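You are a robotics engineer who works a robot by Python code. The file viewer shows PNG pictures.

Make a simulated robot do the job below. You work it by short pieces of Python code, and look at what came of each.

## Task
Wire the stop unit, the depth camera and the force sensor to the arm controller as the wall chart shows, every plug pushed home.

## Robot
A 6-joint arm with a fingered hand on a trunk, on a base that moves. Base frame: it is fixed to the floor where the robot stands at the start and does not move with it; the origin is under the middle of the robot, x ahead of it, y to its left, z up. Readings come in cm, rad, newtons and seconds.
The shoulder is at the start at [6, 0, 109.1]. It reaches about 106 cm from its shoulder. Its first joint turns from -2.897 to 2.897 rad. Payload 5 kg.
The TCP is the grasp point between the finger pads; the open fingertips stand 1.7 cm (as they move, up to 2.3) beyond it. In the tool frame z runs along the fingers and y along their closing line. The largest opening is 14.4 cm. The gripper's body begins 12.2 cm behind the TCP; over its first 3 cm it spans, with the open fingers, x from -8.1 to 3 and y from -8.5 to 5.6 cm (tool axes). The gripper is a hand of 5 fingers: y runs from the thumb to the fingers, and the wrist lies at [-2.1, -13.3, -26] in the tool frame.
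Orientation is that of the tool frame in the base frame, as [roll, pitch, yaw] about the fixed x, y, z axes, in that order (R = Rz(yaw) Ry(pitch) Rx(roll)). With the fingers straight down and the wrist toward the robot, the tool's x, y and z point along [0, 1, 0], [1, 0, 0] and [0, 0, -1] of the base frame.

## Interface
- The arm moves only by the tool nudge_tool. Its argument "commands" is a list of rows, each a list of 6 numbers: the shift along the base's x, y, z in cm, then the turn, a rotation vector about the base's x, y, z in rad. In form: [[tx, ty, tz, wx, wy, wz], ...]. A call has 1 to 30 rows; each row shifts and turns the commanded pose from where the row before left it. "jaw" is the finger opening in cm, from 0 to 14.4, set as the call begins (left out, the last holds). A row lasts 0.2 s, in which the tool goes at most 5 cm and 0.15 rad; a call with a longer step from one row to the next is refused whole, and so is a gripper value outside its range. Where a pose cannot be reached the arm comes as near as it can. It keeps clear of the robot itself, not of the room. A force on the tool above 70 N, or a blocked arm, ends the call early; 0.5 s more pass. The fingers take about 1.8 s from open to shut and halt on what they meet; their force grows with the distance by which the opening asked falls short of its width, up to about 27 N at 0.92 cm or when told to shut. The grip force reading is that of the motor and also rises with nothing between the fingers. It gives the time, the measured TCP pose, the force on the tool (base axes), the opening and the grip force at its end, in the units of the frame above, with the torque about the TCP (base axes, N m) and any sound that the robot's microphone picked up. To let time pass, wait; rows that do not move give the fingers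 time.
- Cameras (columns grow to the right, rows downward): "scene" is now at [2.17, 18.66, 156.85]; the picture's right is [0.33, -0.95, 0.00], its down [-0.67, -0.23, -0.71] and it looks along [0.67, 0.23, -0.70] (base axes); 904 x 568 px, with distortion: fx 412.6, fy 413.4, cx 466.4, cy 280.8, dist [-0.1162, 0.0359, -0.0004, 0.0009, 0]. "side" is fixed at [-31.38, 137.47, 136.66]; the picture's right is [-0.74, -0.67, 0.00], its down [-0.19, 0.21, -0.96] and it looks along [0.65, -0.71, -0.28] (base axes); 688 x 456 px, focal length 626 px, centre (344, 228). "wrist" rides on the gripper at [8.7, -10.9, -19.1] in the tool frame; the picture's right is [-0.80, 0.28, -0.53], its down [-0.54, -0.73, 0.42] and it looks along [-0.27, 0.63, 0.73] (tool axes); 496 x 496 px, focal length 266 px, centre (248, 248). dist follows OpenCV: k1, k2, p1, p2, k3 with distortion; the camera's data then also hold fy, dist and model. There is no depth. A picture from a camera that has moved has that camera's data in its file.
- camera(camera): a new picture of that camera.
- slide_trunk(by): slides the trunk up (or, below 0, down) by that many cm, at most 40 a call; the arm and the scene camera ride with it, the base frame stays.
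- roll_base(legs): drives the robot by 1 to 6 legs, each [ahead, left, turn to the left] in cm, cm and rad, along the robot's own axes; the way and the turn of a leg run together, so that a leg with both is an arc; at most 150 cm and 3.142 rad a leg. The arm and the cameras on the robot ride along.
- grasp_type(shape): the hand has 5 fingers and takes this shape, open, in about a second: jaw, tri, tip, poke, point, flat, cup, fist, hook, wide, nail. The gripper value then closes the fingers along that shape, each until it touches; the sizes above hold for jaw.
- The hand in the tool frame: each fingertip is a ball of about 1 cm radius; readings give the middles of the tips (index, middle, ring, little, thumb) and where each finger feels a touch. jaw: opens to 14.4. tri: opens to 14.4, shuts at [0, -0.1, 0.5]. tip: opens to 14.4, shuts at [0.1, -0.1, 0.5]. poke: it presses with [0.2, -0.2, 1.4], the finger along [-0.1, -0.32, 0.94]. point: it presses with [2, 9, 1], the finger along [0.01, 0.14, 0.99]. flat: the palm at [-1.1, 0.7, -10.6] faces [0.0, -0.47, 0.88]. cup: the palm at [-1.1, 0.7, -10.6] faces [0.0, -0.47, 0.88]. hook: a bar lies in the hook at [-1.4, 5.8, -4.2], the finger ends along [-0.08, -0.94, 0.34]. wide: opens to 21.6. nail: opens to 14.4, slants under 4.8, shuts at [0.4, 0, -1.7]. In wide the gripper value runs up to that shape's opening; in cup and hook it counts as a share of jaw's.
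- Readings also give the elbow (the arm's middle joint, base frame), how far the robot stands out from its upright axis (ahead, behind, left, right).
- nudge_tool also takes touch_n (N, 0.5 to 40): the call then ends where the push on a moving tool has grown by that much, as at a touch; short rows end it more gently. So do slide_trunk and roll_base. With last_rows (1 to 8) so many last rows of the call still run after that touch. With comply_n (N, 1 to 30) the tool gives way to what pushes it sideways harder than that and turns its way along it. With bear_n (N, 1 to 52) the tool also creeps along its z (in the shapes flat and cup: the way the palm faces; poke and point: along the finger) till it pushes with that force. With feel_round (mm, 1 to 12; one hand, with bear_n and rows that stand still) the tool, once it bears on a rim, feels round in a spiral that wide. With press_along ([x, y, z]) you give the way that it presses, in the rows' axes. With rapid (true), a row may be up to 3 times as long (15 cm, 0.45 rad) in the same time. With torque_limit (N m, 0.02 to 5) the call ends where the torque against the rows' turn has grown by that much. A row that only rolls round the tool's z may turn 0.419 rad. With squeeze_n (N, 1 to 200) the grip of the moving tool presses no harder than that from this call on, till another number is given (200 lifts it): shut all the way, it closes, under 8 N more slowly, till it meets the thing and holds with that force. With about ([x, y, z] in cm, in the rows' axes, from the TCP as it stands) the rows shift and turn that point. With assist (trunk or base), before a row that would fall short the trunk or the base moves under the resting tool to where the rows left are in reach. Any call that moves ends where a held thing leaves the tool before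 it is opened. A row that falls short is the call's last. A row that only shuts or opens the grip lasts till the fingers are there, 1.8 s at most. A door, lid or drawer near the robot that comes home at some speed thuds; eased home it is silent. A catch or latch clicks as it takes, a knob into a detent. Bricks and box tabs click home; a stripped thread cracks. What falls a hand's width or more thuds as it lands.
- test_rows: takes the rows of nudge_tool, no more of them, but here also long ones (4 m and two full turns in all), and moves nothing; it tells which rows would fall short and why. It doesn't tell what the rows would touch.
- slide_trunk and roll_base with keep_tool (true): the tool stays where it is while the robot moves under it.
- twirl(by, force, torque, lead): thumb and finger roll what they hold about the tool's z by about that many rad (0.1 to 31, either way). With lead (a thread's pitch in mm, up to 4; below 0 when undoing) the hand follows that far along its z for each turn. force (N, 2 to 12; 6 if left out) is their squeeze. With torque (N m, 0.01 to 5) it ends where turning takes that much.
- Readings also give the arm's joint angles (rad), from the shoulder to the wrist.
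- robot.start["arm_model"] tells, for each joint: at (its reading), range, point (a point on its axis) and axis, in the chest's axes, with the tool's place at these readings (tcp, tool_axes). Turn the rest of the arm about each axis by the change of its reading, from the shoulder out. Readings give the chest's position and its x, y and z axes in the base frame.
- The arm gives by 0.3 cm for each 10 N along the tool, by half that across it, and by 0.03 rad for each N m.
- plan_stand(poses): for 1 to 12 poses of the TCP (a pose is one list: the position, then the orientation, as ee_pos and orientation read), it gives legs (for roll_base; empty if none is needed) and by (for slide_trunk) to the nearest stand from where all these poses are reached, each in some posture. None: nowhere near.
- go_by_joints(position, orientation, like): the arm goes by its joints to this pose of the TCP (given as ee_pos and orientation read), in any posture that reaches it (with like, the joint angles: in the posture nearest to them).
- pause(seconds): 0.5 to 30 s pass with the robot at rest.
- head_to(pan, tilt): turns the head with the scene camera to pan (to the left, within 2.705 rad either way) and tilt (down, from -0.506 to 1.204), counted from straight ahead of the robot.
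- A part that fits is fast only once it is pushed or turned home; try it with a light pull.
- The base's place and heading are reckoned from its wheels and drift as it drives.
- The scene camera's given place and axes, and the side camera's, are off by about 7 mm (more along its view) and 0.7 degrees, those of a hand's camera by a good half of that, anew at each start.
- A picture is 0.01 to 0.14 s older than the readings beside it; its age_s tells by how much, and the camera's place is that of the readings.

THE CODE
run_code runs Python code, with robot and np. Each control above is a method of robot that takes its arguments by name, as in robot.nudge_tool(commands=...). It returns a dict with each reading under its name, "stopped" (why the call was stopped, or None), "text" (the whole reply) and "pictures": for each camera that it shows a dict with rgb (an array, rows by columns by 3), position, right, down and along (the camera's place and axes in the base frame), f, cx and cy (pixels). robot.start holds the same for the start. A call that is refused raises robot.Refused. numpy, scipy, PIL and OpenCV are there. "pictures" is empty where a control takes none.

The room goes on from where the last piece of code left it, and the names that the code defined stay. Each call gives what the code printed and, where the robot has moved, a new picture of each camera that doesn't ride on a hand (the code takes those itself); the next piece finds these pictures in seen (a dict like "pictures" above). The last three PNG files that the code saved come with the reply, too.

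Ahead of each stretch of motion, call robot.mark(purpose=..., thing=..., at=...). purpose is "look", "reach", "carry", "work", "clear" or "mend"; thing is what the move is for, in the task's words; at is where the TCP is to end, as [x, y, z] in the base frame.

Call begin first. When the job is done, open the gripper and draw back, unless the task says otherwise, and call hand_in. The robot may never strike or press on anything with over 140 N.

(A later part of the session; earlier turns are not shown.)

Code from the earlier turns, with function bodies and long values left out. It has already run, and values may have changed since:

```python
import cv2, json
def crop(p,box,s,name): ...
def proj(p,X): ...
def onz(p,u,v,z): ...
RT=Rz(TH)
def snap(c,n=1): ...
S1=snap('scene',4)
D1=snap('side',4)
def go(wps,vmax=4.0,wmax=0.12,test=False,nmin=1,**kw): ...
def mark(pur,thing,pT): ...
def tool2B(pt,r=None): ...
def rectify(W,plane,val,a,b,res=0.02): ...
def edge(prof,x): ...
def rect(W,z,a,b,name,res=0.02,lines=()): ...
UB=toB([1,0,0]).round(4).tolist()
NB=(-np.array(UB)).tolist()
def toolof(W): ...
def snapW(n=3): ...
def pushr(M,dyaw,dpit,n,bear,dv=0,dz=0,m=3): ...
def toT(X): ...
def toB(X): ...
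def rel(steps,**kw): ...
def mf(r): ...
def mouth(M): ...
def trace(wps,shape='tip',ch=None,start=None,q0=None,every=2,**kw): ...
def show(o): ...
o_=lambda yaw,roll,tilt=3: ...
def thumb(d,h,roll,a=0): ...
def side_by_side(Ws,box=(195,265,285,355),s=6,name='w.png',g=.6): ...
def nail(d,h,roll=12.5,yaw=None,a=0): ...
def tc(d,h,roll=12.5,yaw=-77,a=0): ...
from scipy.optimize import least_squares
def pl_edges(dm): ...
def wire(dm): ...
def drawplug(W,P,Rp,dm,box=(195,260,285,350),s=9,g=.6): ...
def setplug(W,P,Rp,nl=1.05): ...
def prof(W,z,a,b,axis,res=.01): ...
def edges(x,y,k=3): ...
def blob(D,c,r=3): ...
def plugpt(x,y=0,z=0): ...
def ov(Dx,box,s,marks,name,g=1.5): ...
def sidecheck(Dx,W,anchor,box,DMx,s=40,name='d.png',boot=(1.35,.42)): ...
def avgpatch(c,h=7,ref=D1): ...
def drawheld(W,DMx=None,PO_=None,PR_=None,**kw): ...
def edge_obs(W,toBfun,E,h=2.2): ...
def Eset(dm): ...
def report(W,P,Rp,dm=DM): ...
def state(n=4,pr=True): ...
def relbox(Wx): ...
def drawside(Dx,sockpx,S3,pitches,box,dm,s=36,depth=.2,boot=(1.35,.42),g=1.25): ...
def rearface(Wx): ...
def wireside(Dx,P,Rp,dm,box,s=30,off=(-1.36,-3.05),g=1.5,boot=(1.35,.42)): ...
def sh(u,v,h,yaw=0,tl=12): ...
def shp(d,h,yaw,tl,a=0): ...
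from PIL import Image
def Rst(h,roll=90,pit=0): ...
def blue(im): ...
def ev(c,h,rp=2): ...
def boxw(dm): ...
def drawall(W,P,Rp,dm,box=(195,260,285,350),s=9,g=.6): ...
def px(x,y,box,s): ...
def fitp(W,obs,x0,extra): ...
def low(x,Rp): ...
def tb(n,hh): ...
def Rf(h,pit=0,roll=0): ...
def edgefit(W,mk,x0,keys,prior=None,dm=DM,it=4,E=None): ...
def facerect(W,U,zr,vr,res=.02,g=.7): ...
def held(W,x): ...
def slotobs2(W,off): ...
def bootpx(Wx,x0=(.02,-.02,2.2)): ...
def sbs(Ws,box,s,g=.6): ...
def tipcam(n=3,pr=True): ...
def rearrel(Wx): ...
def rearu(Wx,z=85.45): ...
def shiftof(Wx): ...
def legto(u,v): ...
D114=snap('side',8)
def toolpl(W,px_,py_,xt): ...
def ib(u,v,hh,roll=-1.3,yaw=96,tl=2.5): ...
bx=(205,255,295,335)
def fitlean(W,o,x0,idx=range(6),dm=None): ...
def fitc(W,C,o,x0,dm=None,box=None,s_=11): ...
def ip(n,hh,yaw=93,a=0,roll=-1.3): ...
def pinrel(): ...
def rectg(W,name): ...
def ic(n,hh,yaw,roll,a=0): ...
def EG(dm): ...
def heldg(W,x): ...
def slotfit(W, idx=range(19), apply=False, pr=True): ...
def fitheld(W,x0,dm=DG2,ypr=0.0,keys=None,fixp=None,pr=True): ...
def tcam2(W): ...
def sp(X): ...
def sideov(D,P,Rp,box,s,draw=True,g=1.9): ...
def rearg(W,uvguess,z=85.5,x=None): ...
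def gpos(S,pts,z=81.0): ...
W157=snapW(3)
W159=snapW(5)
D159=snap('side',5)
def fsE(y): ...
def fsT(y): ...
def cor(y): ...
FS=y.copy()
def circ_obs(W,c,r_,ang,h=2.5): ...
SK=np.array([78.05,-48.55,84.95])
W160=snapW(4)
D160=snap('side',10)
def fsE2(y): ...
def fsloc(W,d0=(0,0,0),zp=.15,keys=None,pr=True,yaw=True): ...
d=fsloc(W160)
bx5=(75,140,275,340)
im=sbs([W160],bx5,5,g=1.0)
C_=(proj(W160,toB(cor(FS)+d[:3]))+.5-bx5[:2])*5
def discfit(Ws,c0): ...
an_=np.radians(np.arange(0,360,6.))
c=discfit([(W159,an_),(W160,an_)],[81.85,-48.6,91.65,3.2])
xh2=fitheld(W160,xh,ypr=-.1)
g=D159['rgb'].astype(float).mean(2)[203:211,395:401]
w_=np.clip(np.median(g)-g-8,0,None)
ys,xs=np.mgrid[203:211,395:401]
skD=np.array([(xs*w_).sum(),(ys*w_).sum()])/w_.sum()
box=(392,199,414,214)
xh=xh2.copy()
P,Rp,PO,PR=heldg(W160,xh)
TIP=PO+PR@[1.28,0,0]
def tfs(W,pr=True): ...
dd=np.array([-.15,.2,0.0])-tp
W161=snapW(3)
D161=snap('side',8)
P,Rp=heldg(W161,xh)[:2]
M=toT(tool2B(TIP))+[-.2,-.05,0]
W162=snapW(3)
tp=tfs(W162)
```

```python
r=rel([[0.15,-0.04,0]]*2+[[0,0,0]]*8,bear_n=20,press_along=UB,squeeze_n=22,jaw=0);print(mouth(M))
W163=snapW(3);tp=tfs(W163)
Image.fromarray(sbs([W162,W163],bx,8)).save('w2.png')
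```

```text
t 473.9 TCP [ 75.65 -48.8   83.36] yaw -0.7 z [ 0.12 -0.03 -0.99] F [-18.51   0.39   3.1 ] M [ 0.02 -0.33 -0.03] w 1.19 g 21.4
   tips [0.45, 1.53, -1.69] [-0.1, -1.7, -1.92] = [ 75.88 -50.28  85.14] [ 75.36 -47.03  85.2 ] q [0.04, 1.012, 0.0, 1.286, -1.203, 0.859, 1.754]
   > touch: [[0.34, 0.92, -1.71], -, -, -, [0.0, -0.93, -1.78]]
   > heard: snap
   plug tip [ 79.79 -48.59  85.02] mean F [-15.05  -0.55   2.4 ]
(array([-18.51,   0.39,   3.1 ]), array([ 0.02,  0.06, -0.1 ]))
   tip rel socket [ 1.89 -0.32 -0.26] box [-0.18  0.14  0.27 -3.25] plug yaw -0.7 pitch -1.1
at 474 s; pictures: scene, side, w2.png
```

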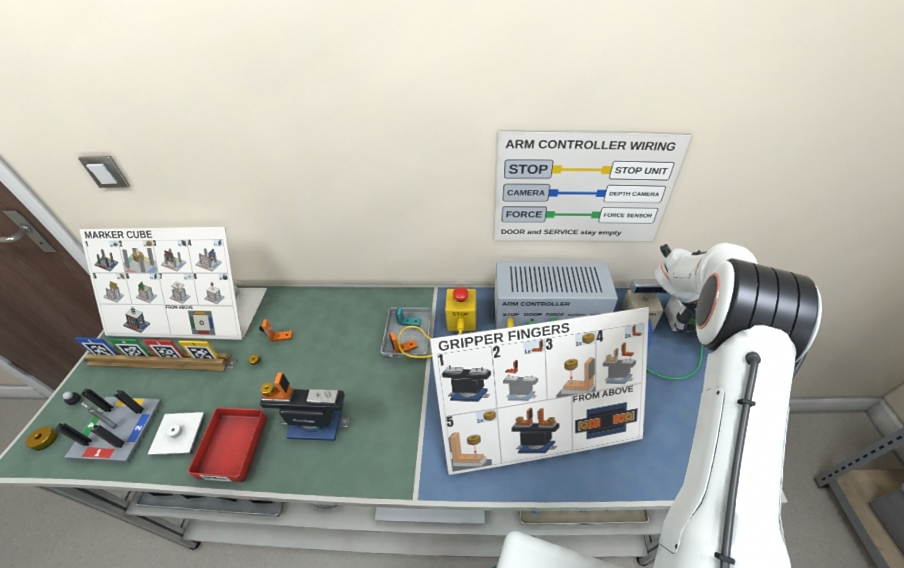

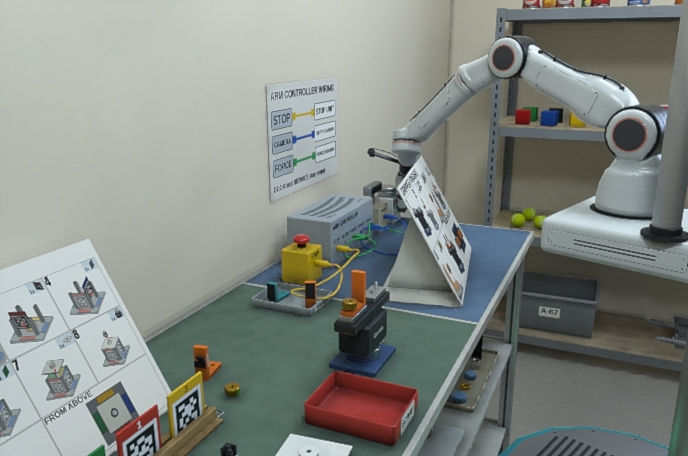

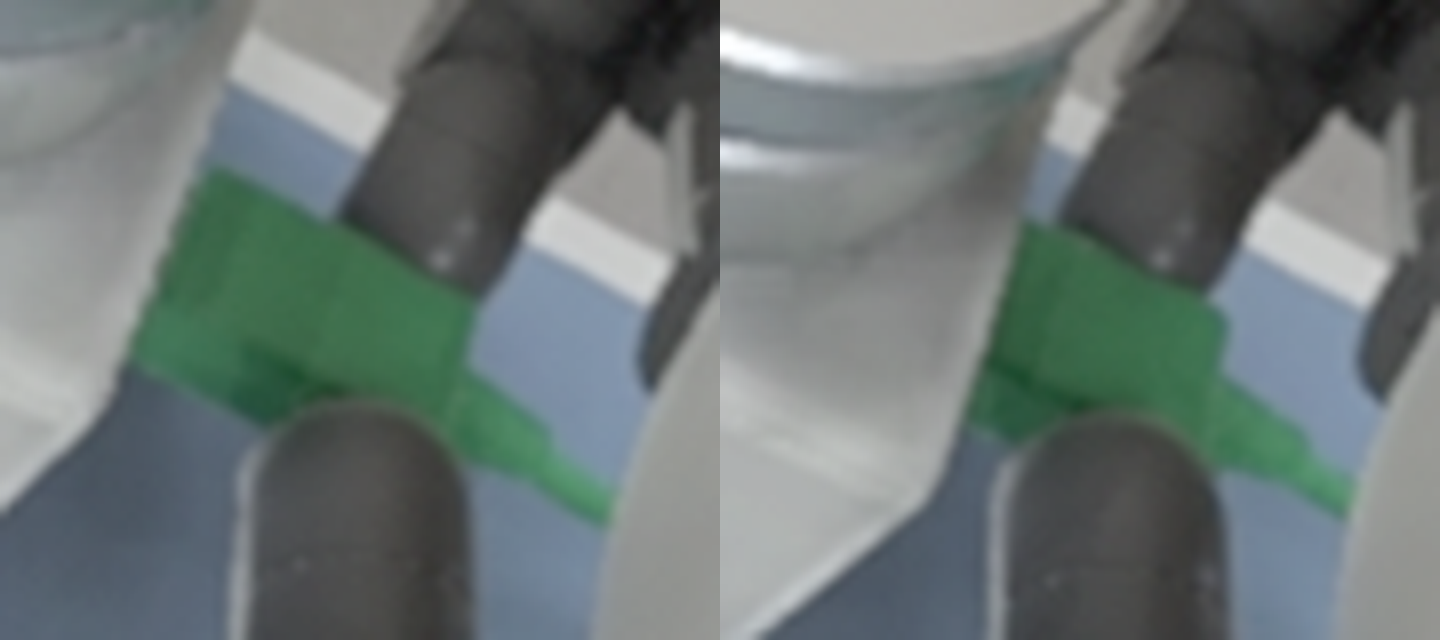

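```python
def rearf(W,uvguess,z=85.6):
    X=toT(onz(W,*uvguess,z))
    im,A_,B_=rectify(W,'z',z,(X[0]-.6,X[0]+.6),(X[1]-.12,X[1]+.12),.02)
    ue=edge((im[...,1].astype(float)-im[...,2]).mean(1),A_)
    im,A2,B2=rectify(W,'z',88.45,(77.3,78.9),(-47.6,-46.2),.02);g=im.mean(2).mean(1)
    uf=edge(g,A2);return round(ue,2),round(uf,2),round(uf-ue,2)
print('W162',rearf(W162,px(470,335,bx,8)),'home',rearf(W163,px(506,340,bx,8)))
r=rel([[-0.31,0,0]]*3+[[0,0,0]]*2,squeeze_n=18,jaw=0)
if mf(r)[0]<2.3: r=rel([[0,0,0]]*5,bear_n=3,press_along=NB)
W164=snapW(3)
print('pull',rearf(W164,px(495,340,bx,8)))
Image.fromarray(sbs([W163,W164],bx,8)).save('w2.png')
```

```text
W162 (np.float64(74.19), np.float64(78.02), np.float64(3.83)) home (np.float64(74.91), np.float64(78.12), np.float64(3.22))
t 475.0 TCP [ 75.49 -48.81  83.53] yaw -0.8 z [ 0.12 -0.03 -0.99] F [-0.   -1.36 -2.3 ] M [ 0.04  0.03 -0.01] w 1.19 g 18.7
   tips [0.43, 1.44, -1.65] [0.17, -1.79, -1.87] = [ 75.7  -50.2   85.26] [ 75.48 -46.96  85.35] q [0.04, 1.0, 0.0, 1.309, -1.206, 0.852, 1.766]
   > touch: [[0.51, 0.79, -1.54], -, -, -, [0.15, -0.9, -1.84]]
   plug tip [ 79.63 -48.61  85.19] mean F [-0.4  -1.48 -1.34]
t 476.2 TCP [ 75.45 -48.78  83.54] yaw -0.6 z [ 0.12 -0.03 -0.99] F [ 2.53 -1.3  -0.7 ] M [-0.01  0.03 -0.03] w 1.19 g 17.6
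   tips [0.43, 1.44, -1.65] [0.23, -1.82, -1.86] = [ 75.67 -50.17  85.27] [ 75.49 -46.9   85.36] q [0.04, 0.998, 0.0, 1.311, -1.208, 0.853, 1.766]
   > touch: [[0.53, 0.79, -1.59], -, -, -, [0.2, -1.04, -1.74]]
   plug tip [ 79.59 -48.56  85.2 ] mean F [ 2.26 -1.35 -1.12]
pull (np.float64(74.75), np.float64(78.03), np.float64(3.28))
at 476 s; pictures: scene, side, w2.png
```

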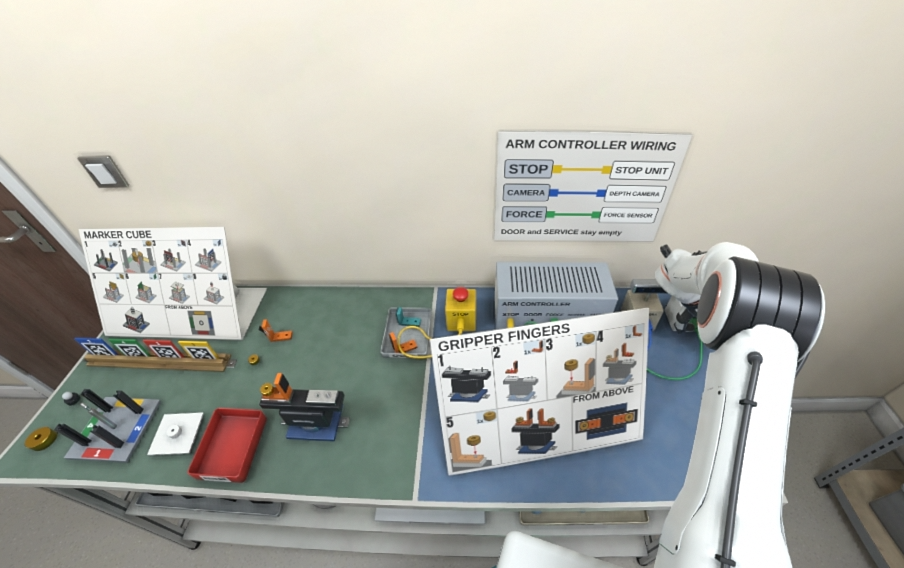

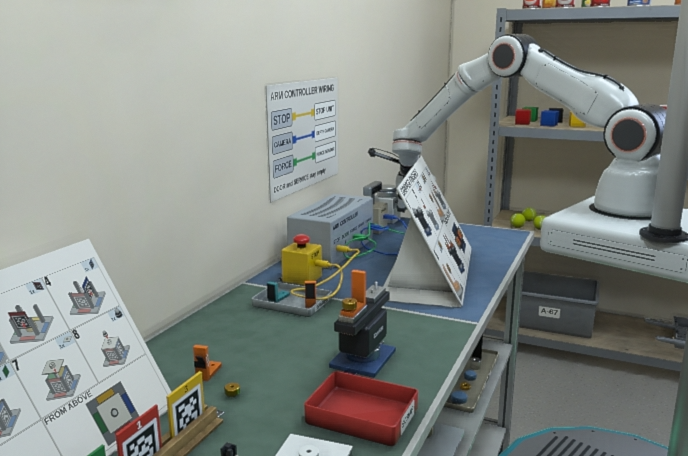

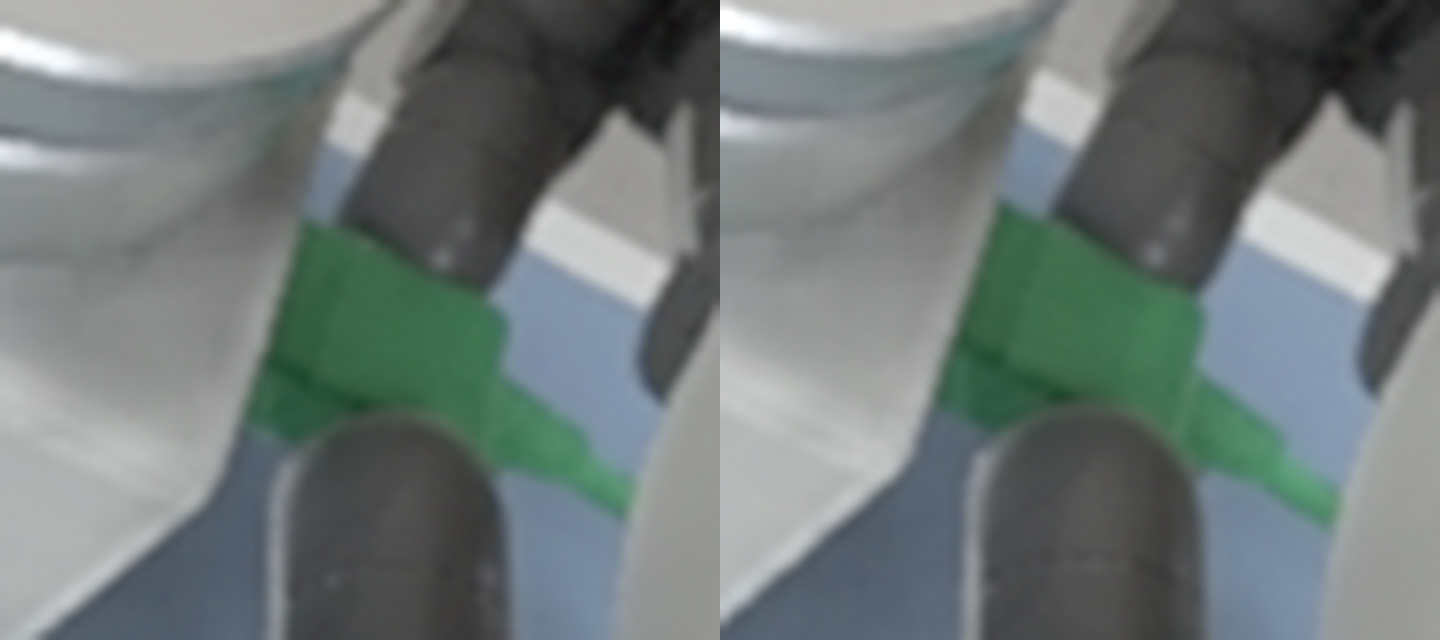

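```python
r=rel([[0.3,-0.05,-0.03]]*2+[[0,0,0]]*4,bear_n=13,press_along=UB)
W165=snapW(3);print('press',rearf(W165,px(506,340,bx,8)))
mark('clear','green plug in the force sensor',[66,-44,112])
r=rel([[-0.34,0,0]]*2+[[0,0,0]])
TIP=None
r=rel([[-0.1,0,0],[-0.15,0,0.05],[-0.15,0,0.5],[-0.2,0,1.2],[-0.3,0,1.8],[-0.3,0,1.8]],jaw=2.7,touch_n=8)
wpD=[([72.5,-48.5,97],o_(10,0,5)),([68,-45,108],o_(35,2,3)),([64,-41,116],o_(55,4,3))]
q=trace(wpD,'nail',vmax=3.5,every=2)
W166=snapW(3);crop(W166,(100,150,400,450),3.3,'w.png')
```

```text
t 477.7 TCP [ 75.89 -48.93  83.29] yaw -0.7 z [ 0.12 -0.04 -0.99] F [-11.72   2.37   1.3 ] M [-0.02 -0.23  0.01] w 1.25 g 17.3
   tips [0.43, 1.44, -1.65] [-0.13, -1.81, -1.87] = [ 76.1  -50.32  85.03] [ 75.58 -47.05  85.07] q [0.037, 1.023, 0.0, 1.272, -1.204, 0.869, 1.751]
   > touch: [[0.59, 0.83, -1.73], -, -, -, [-0.03, -0.97, -1.88]]
   plug tip [ 80.03 -48.72  84.95] mean F [-12.85   1.18   2.02]
press (np.float64(75.0), np.float64(78.18), np.float64(3.18))
t 478.5 TCP [ 75.81 -48.86  83.31] yaw -0.4 z [ 0.12 -0.04 -0.99] F [ 1.23  0.25 -0.8 ] M [-0.02  0.04 -0.01] w 1.26 g 18.1
   tips [0.43, 1.44, -1.65] [0.12, -1.82, -1.94] = [ 76.03 -50.24  85.05] [ 75.73 -46.96  85.18] q [0.038, 1.011, 0.0, 1.29, -1.213, 0.86, 1.759]
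   > touch: [[0.37, 0.78, -1.63], -, -, -, [0.05, -1.0, -1.83]]
   plug tip [ 79.95 -48.62  84.96] mean F [ 1.23  0.25 -0.8 ]
t 481.6 TCP [ 74.62 -48.89  88.73] yaw -0.4 z [ 0.12 -0.04 -0.99] F [-0.1   0.35  0.9 ] M [-0.01  0.03 -0.03] w 2.75 g 0.2
   tips [0.41, 2.39, -1.61] [0.33, -2.51, -1.79] = [ 74.82 -51.22  90.46] [ 74.77 -46.31  90.45] q [0.042, 0.887, 0.0, 1.37, -1.182, 0.888, 1.695]
0 [ 74.4 -48.9  89.8] [ 0.05  0.86  0.    1.39 -1.17  0.87  1.67] err 0.0 card 8.2 0 box 3.0 21 wall 12.5
2 [ 73.  -48.6  95.3] [ 0.08  0.72  0.    1.47 -1.07  0.81  1.46] err 0.0 card 12.3 0 box 6.7 21 wall 14.9
4 [ 71.2 -47.8 100.8] [ 0.11  0.56  0.    1.57 -0.92  0.73  1.18] err 0.0 card 16.2 2 box 11.8 21 wall 18.6
6 [ 68.9 -45.9 105.9] [ 0.14  0.41  0.    1.66 -0.71  0.67  0.81] err 0.0 card 14.9 19 box 16.7 21 wall 21.4
8 [ 66.7 -43.8 110.9] [ 0.18  0.28  0.    1.71 -0.45  0.68  0.37] err 0.0 card 14.5 19 box 21.0 21 wall 22.7
10 [ 64.4 -41.5 115.2] [ 0.21  0.18  0.    1.72 -0.23  0.76 -0.04] err 0.0 card 15.8 19 box 25.3 21 wall 24.1
11 [ 64. -41. 116.] [ 0.22  0.16  0.    1.73 -0.2   0.78 -0.11] err 0.0 card 16.2 19 box 26.2 21 wall 24.5
at 482 s; pictures: scene, side, w.png
```

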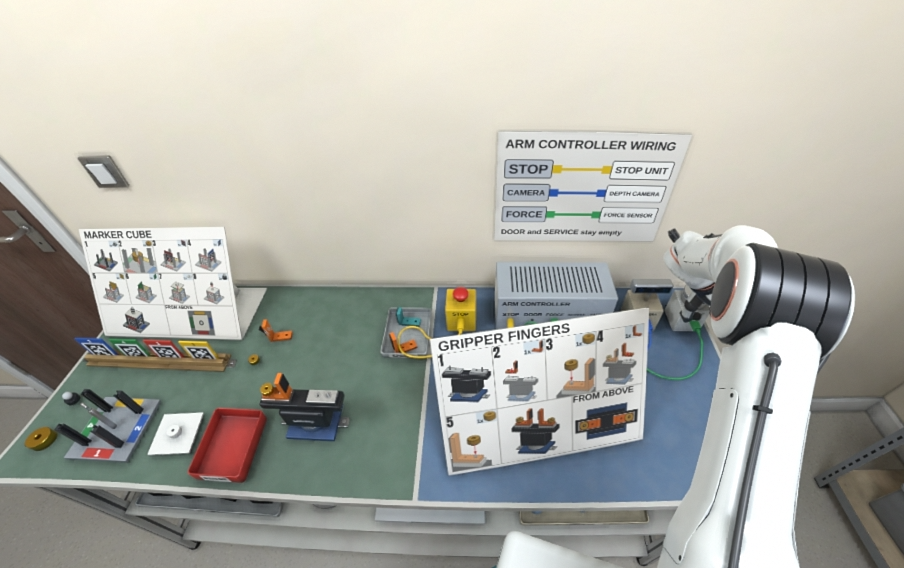

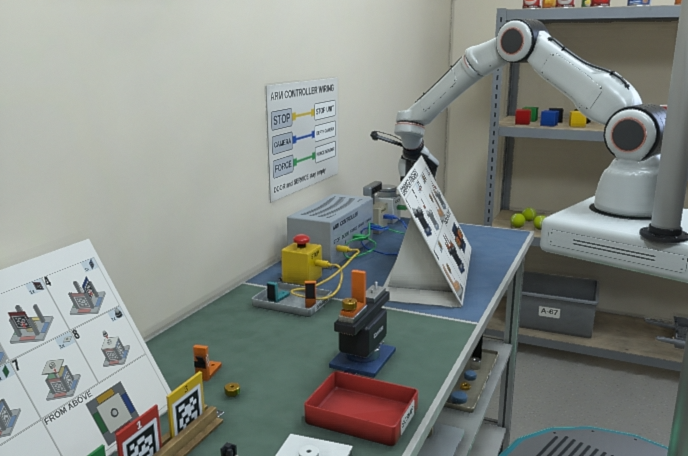

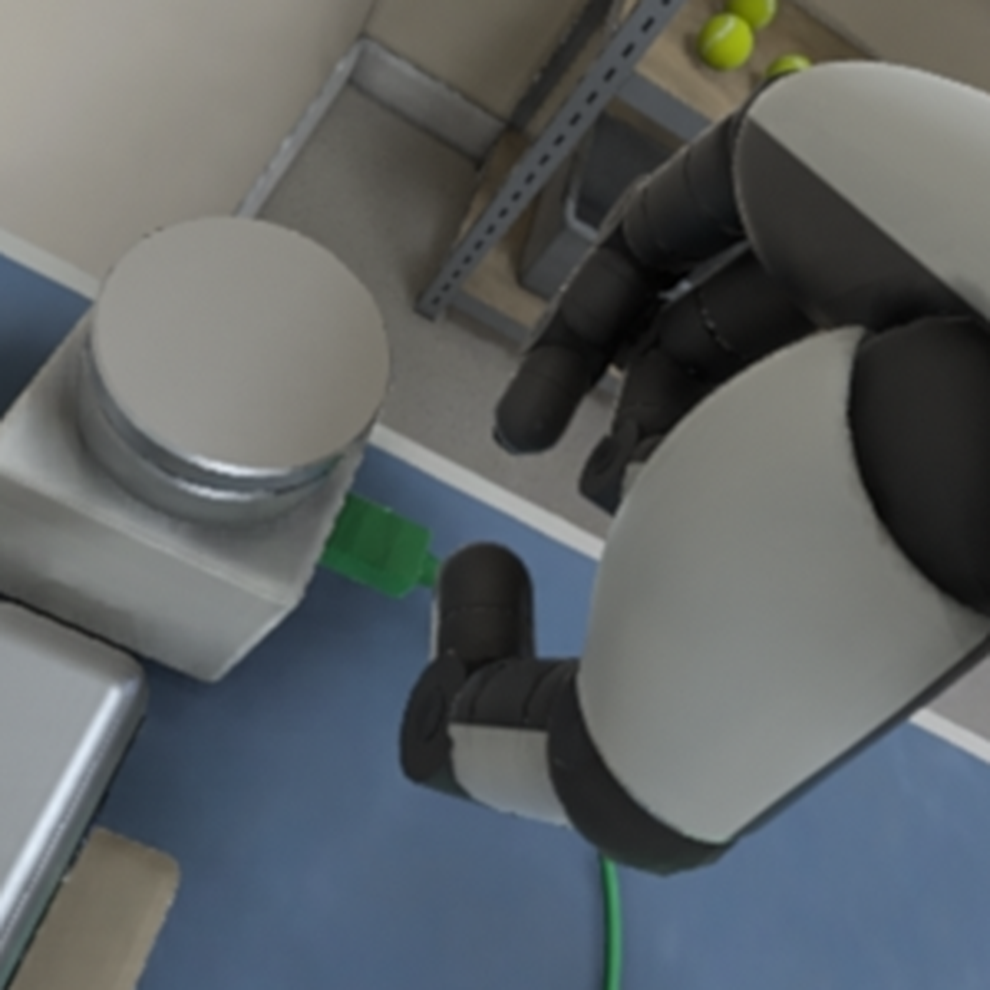

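```python
wpD=[([72.8,-48.3,97],o_(10,0,5)),([70.5,-43,108],o_(38,2,3)),([69,-35,116],o_(66,4,3))]
q=trace(wpD,'nail',vmax=3.5,every=3)
mark('clear','all plugs in, hand clear',wpD[-1][0])
r=go(wpD,vmax=3.5,wmax=.12,jaw=6)
W167=snapW(6);D167=snap('side',6);S167=snap('scene',5)
crop(W167,(0,200,330,440),4,'w.png');crop(D167,(235,165,430,325),6,'s.png')
a=np.array(Image.fromarray(S167['rgb']).crop((360,255,740,395)).resize((1520,560),Image.LANCZOS));Image.fromarray(a).save('w2.png')
```

```text
0 [ 74.4 -48.9  89.9] [ 0.05  0.86  0.    1.39 -1.17  0.87  1.66] err 0.0 card 8.2 0 box 3.1 21 wall 12.6
3 [ 72.4 -48.   98.7] [ 0.09  0.63  0.    1.52 -0.99  0.77  1.3 ] err 0.0 card 14.8 1 box 9.5 21 wall 16.5
6 [ 70.9 -44.2 106.2] [ 0.11  0.43  0.    1.62 -0.69  0.67  0.77] err 0.0 card 13.8 19 box 15.6 21 wall 19.2
9 [ 69.7 -39.4 112.3] [ 0.12  0.29  0.    1.66 -0.33  0.7   0.15] err 0.0 card 12.2 19 box 20.7 21 wall 19.0
12 [ 69. -35. 116.] [ 0.11  0.23  0.    1.65 -0.14  0.8  -0.25] err 0.0 card 12.6 19 box 24.2 21 wall 19.0
t 484.6 TCP [ 69.02 -35.01 116.  ] yaw 65.8 z [-0.04  0.07 -1.  ] F [-0.2   0.69 -0.4 ] M [-0.03  0.01  0.01] w 6.03 g 0.0
   tips [-0.01, 3.99, -0.51] [0.07, -4.04, -0.59] = [ 72.67 -36.68 116.23] [ 65.39 -33.35 116.87] q [0.108, 0.225, 0.0, 1.646, -0.136, 0.805, -0.244]
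at 485 s; pictures: scene, side, w.png, s.png, w2.png
```

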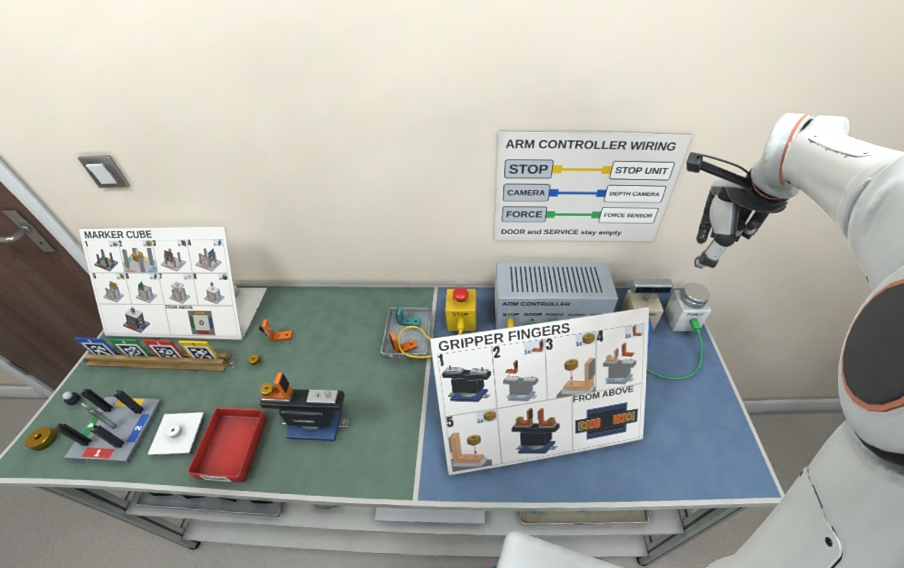

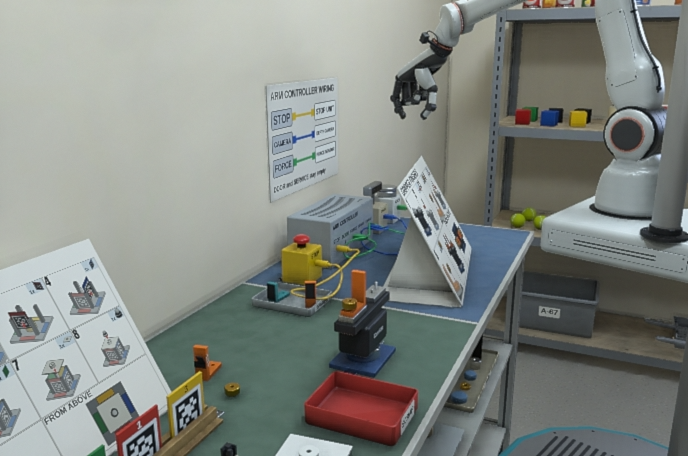

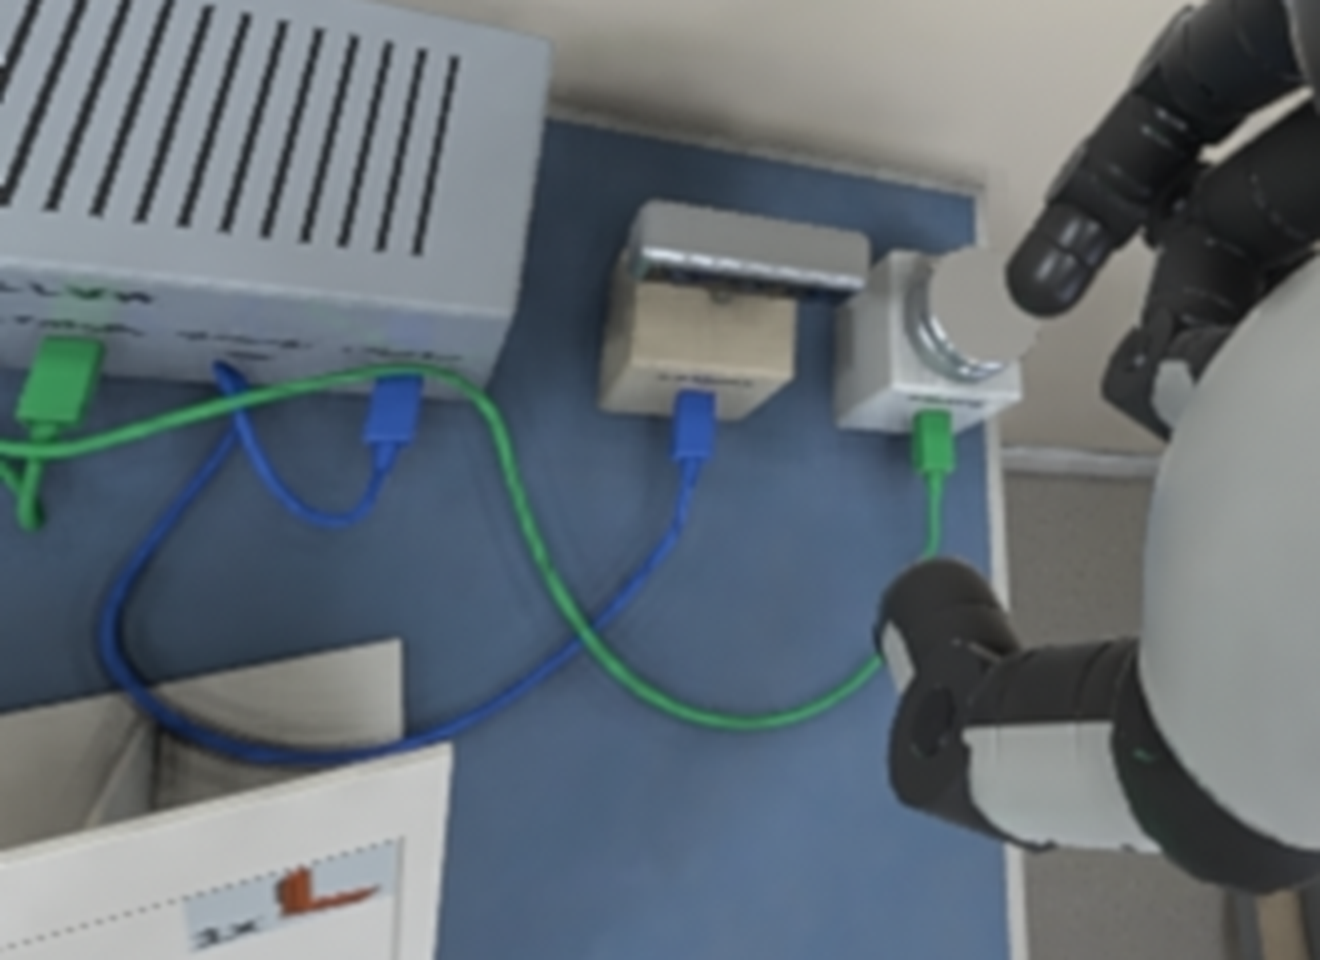

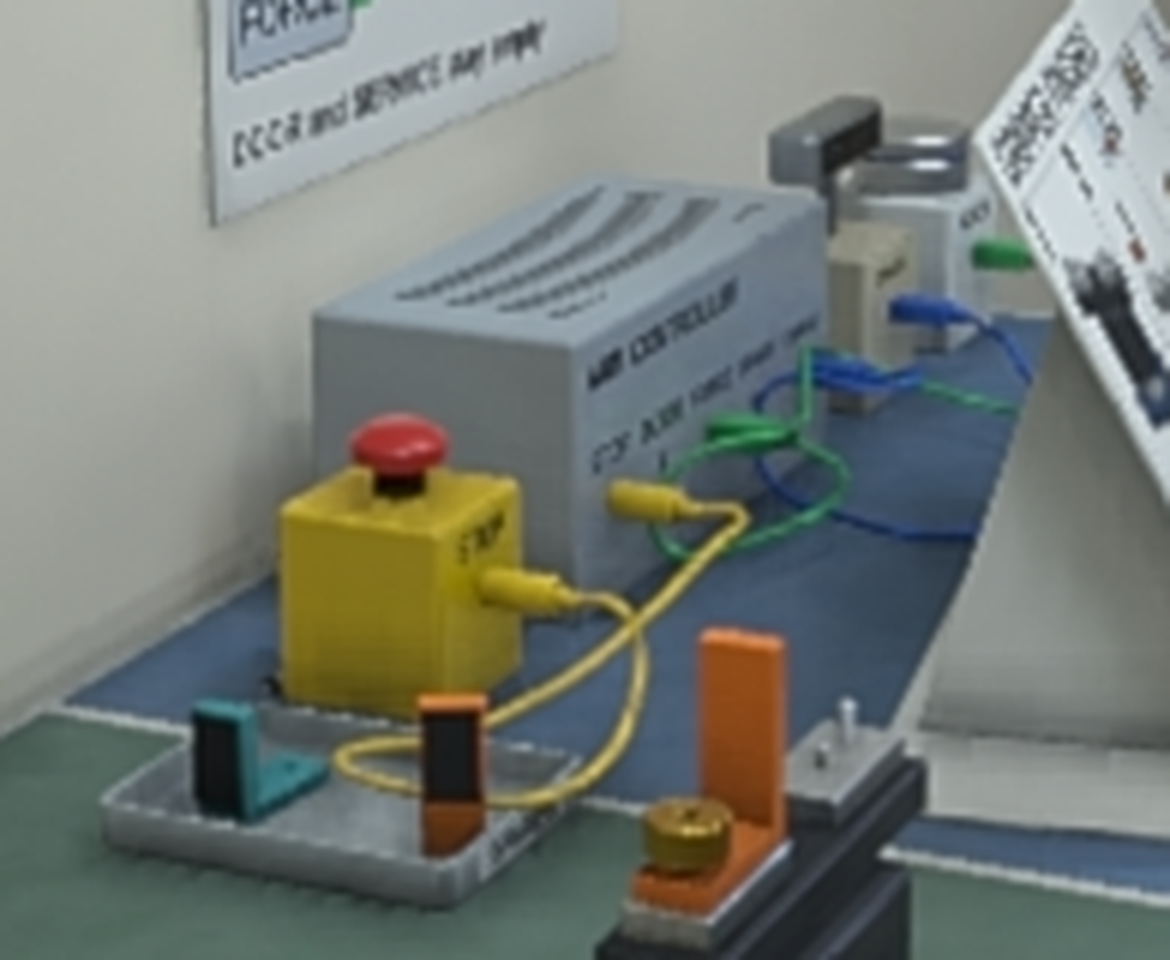

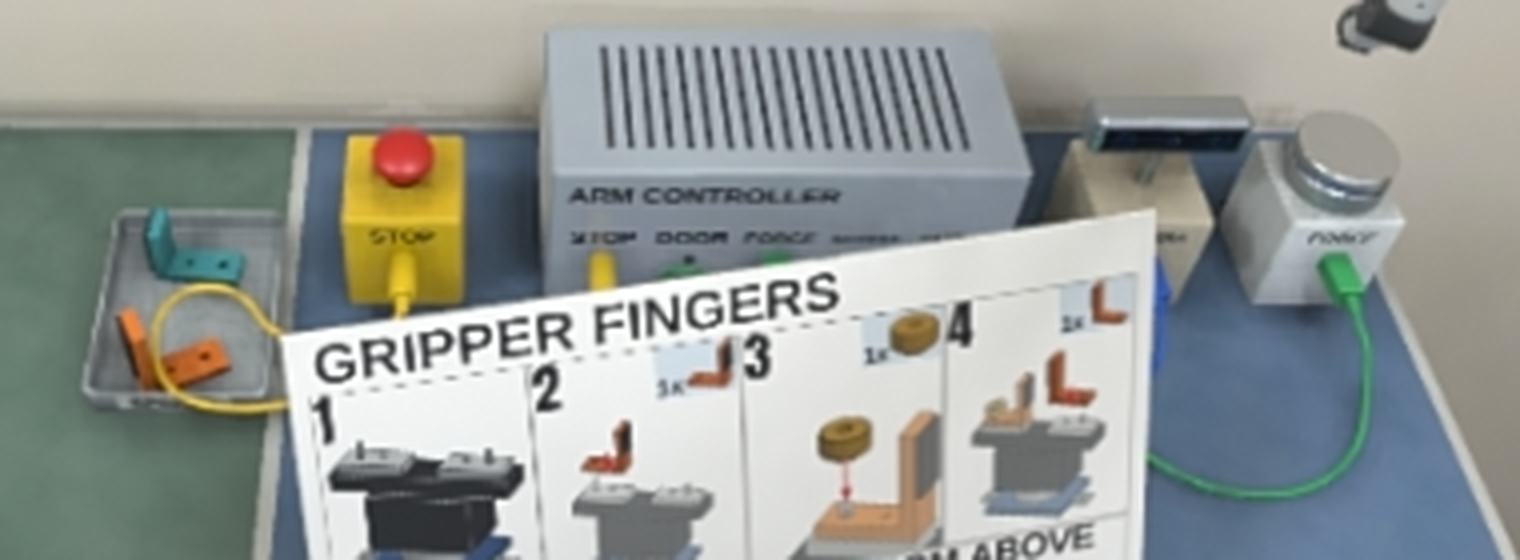

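```python
A1=D1['rgb'].astype(float);A2=D167['rgb'].astype(float);A3=D114['rgb'].astype(float)
def nd(a,b):
    k=np.median(a[250:440,50:450].reshape(-1,3)/np.maximum(b[250:440,50:450].reshape(-1,3),1),0);return np.clip(np.abs(a-b*k).max(2)*3,0,255).astype(np.uint8)
Image.fromarray(np.concatenate([cv2.resize(nd(A1,A2)[150:456,0:560],None,fx=2.4,fy=2.4)],0)).save('w.png')
Image.fromarray(np.concatenate([sbs([D114,D167],(300,195,415,280),7,g=.8),sbs([D114,D167],(240,255,355,320),7,g=.8)],0)).save('s.png')
a=rect(S1,80.6,(66,89),(15,35),None,res=.04);b=rect(S167,80.6,(66,89),(15,35),None,res=.04);c_=rect(W157,80.6,(66,89),(15,35),None,res=.04)
Image.fromarray(np.concatenate([a,b,c_],1)).save('w2.png')
```

```text
at 485 s; pictures: w.png, s.png, w2.png
```

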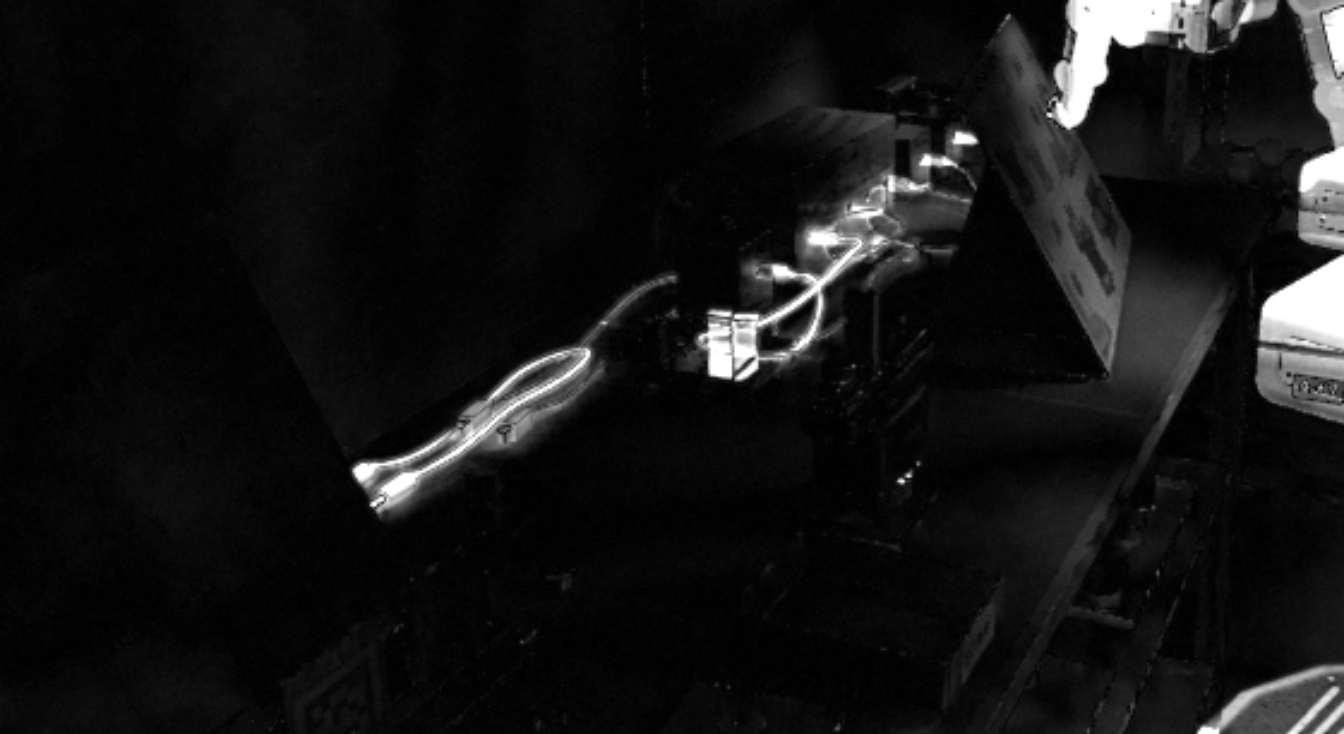

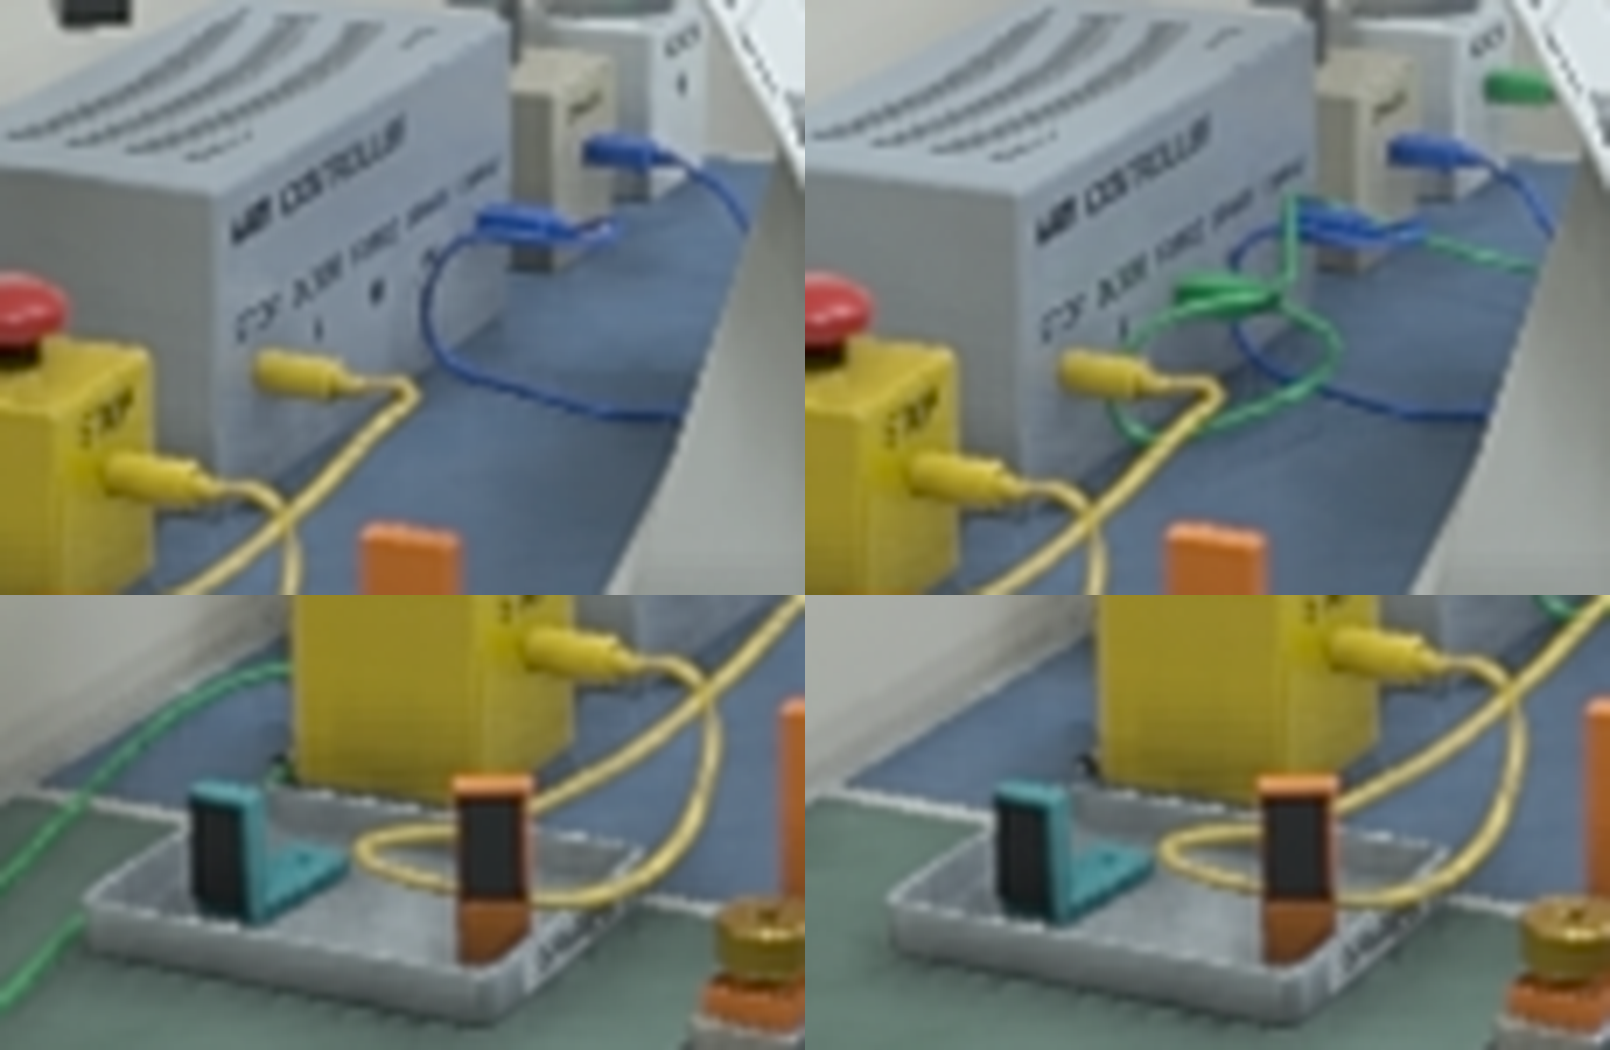

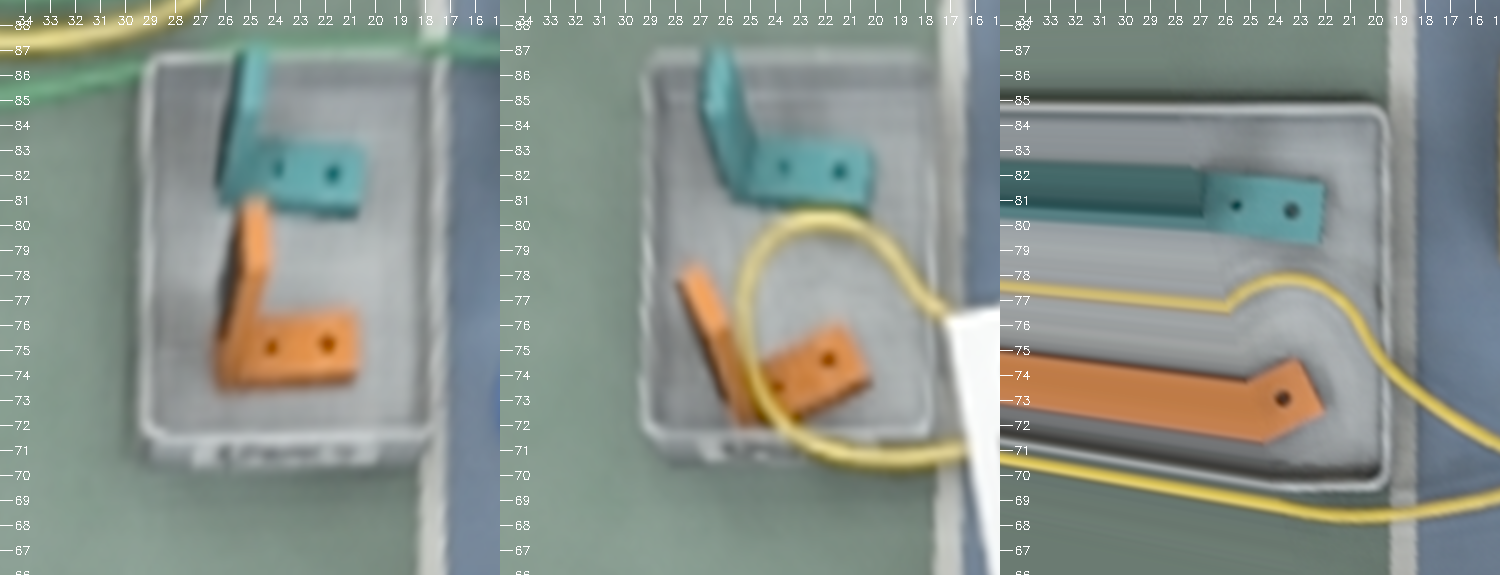

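Request:
hand_in()

```text
Handed in.
```

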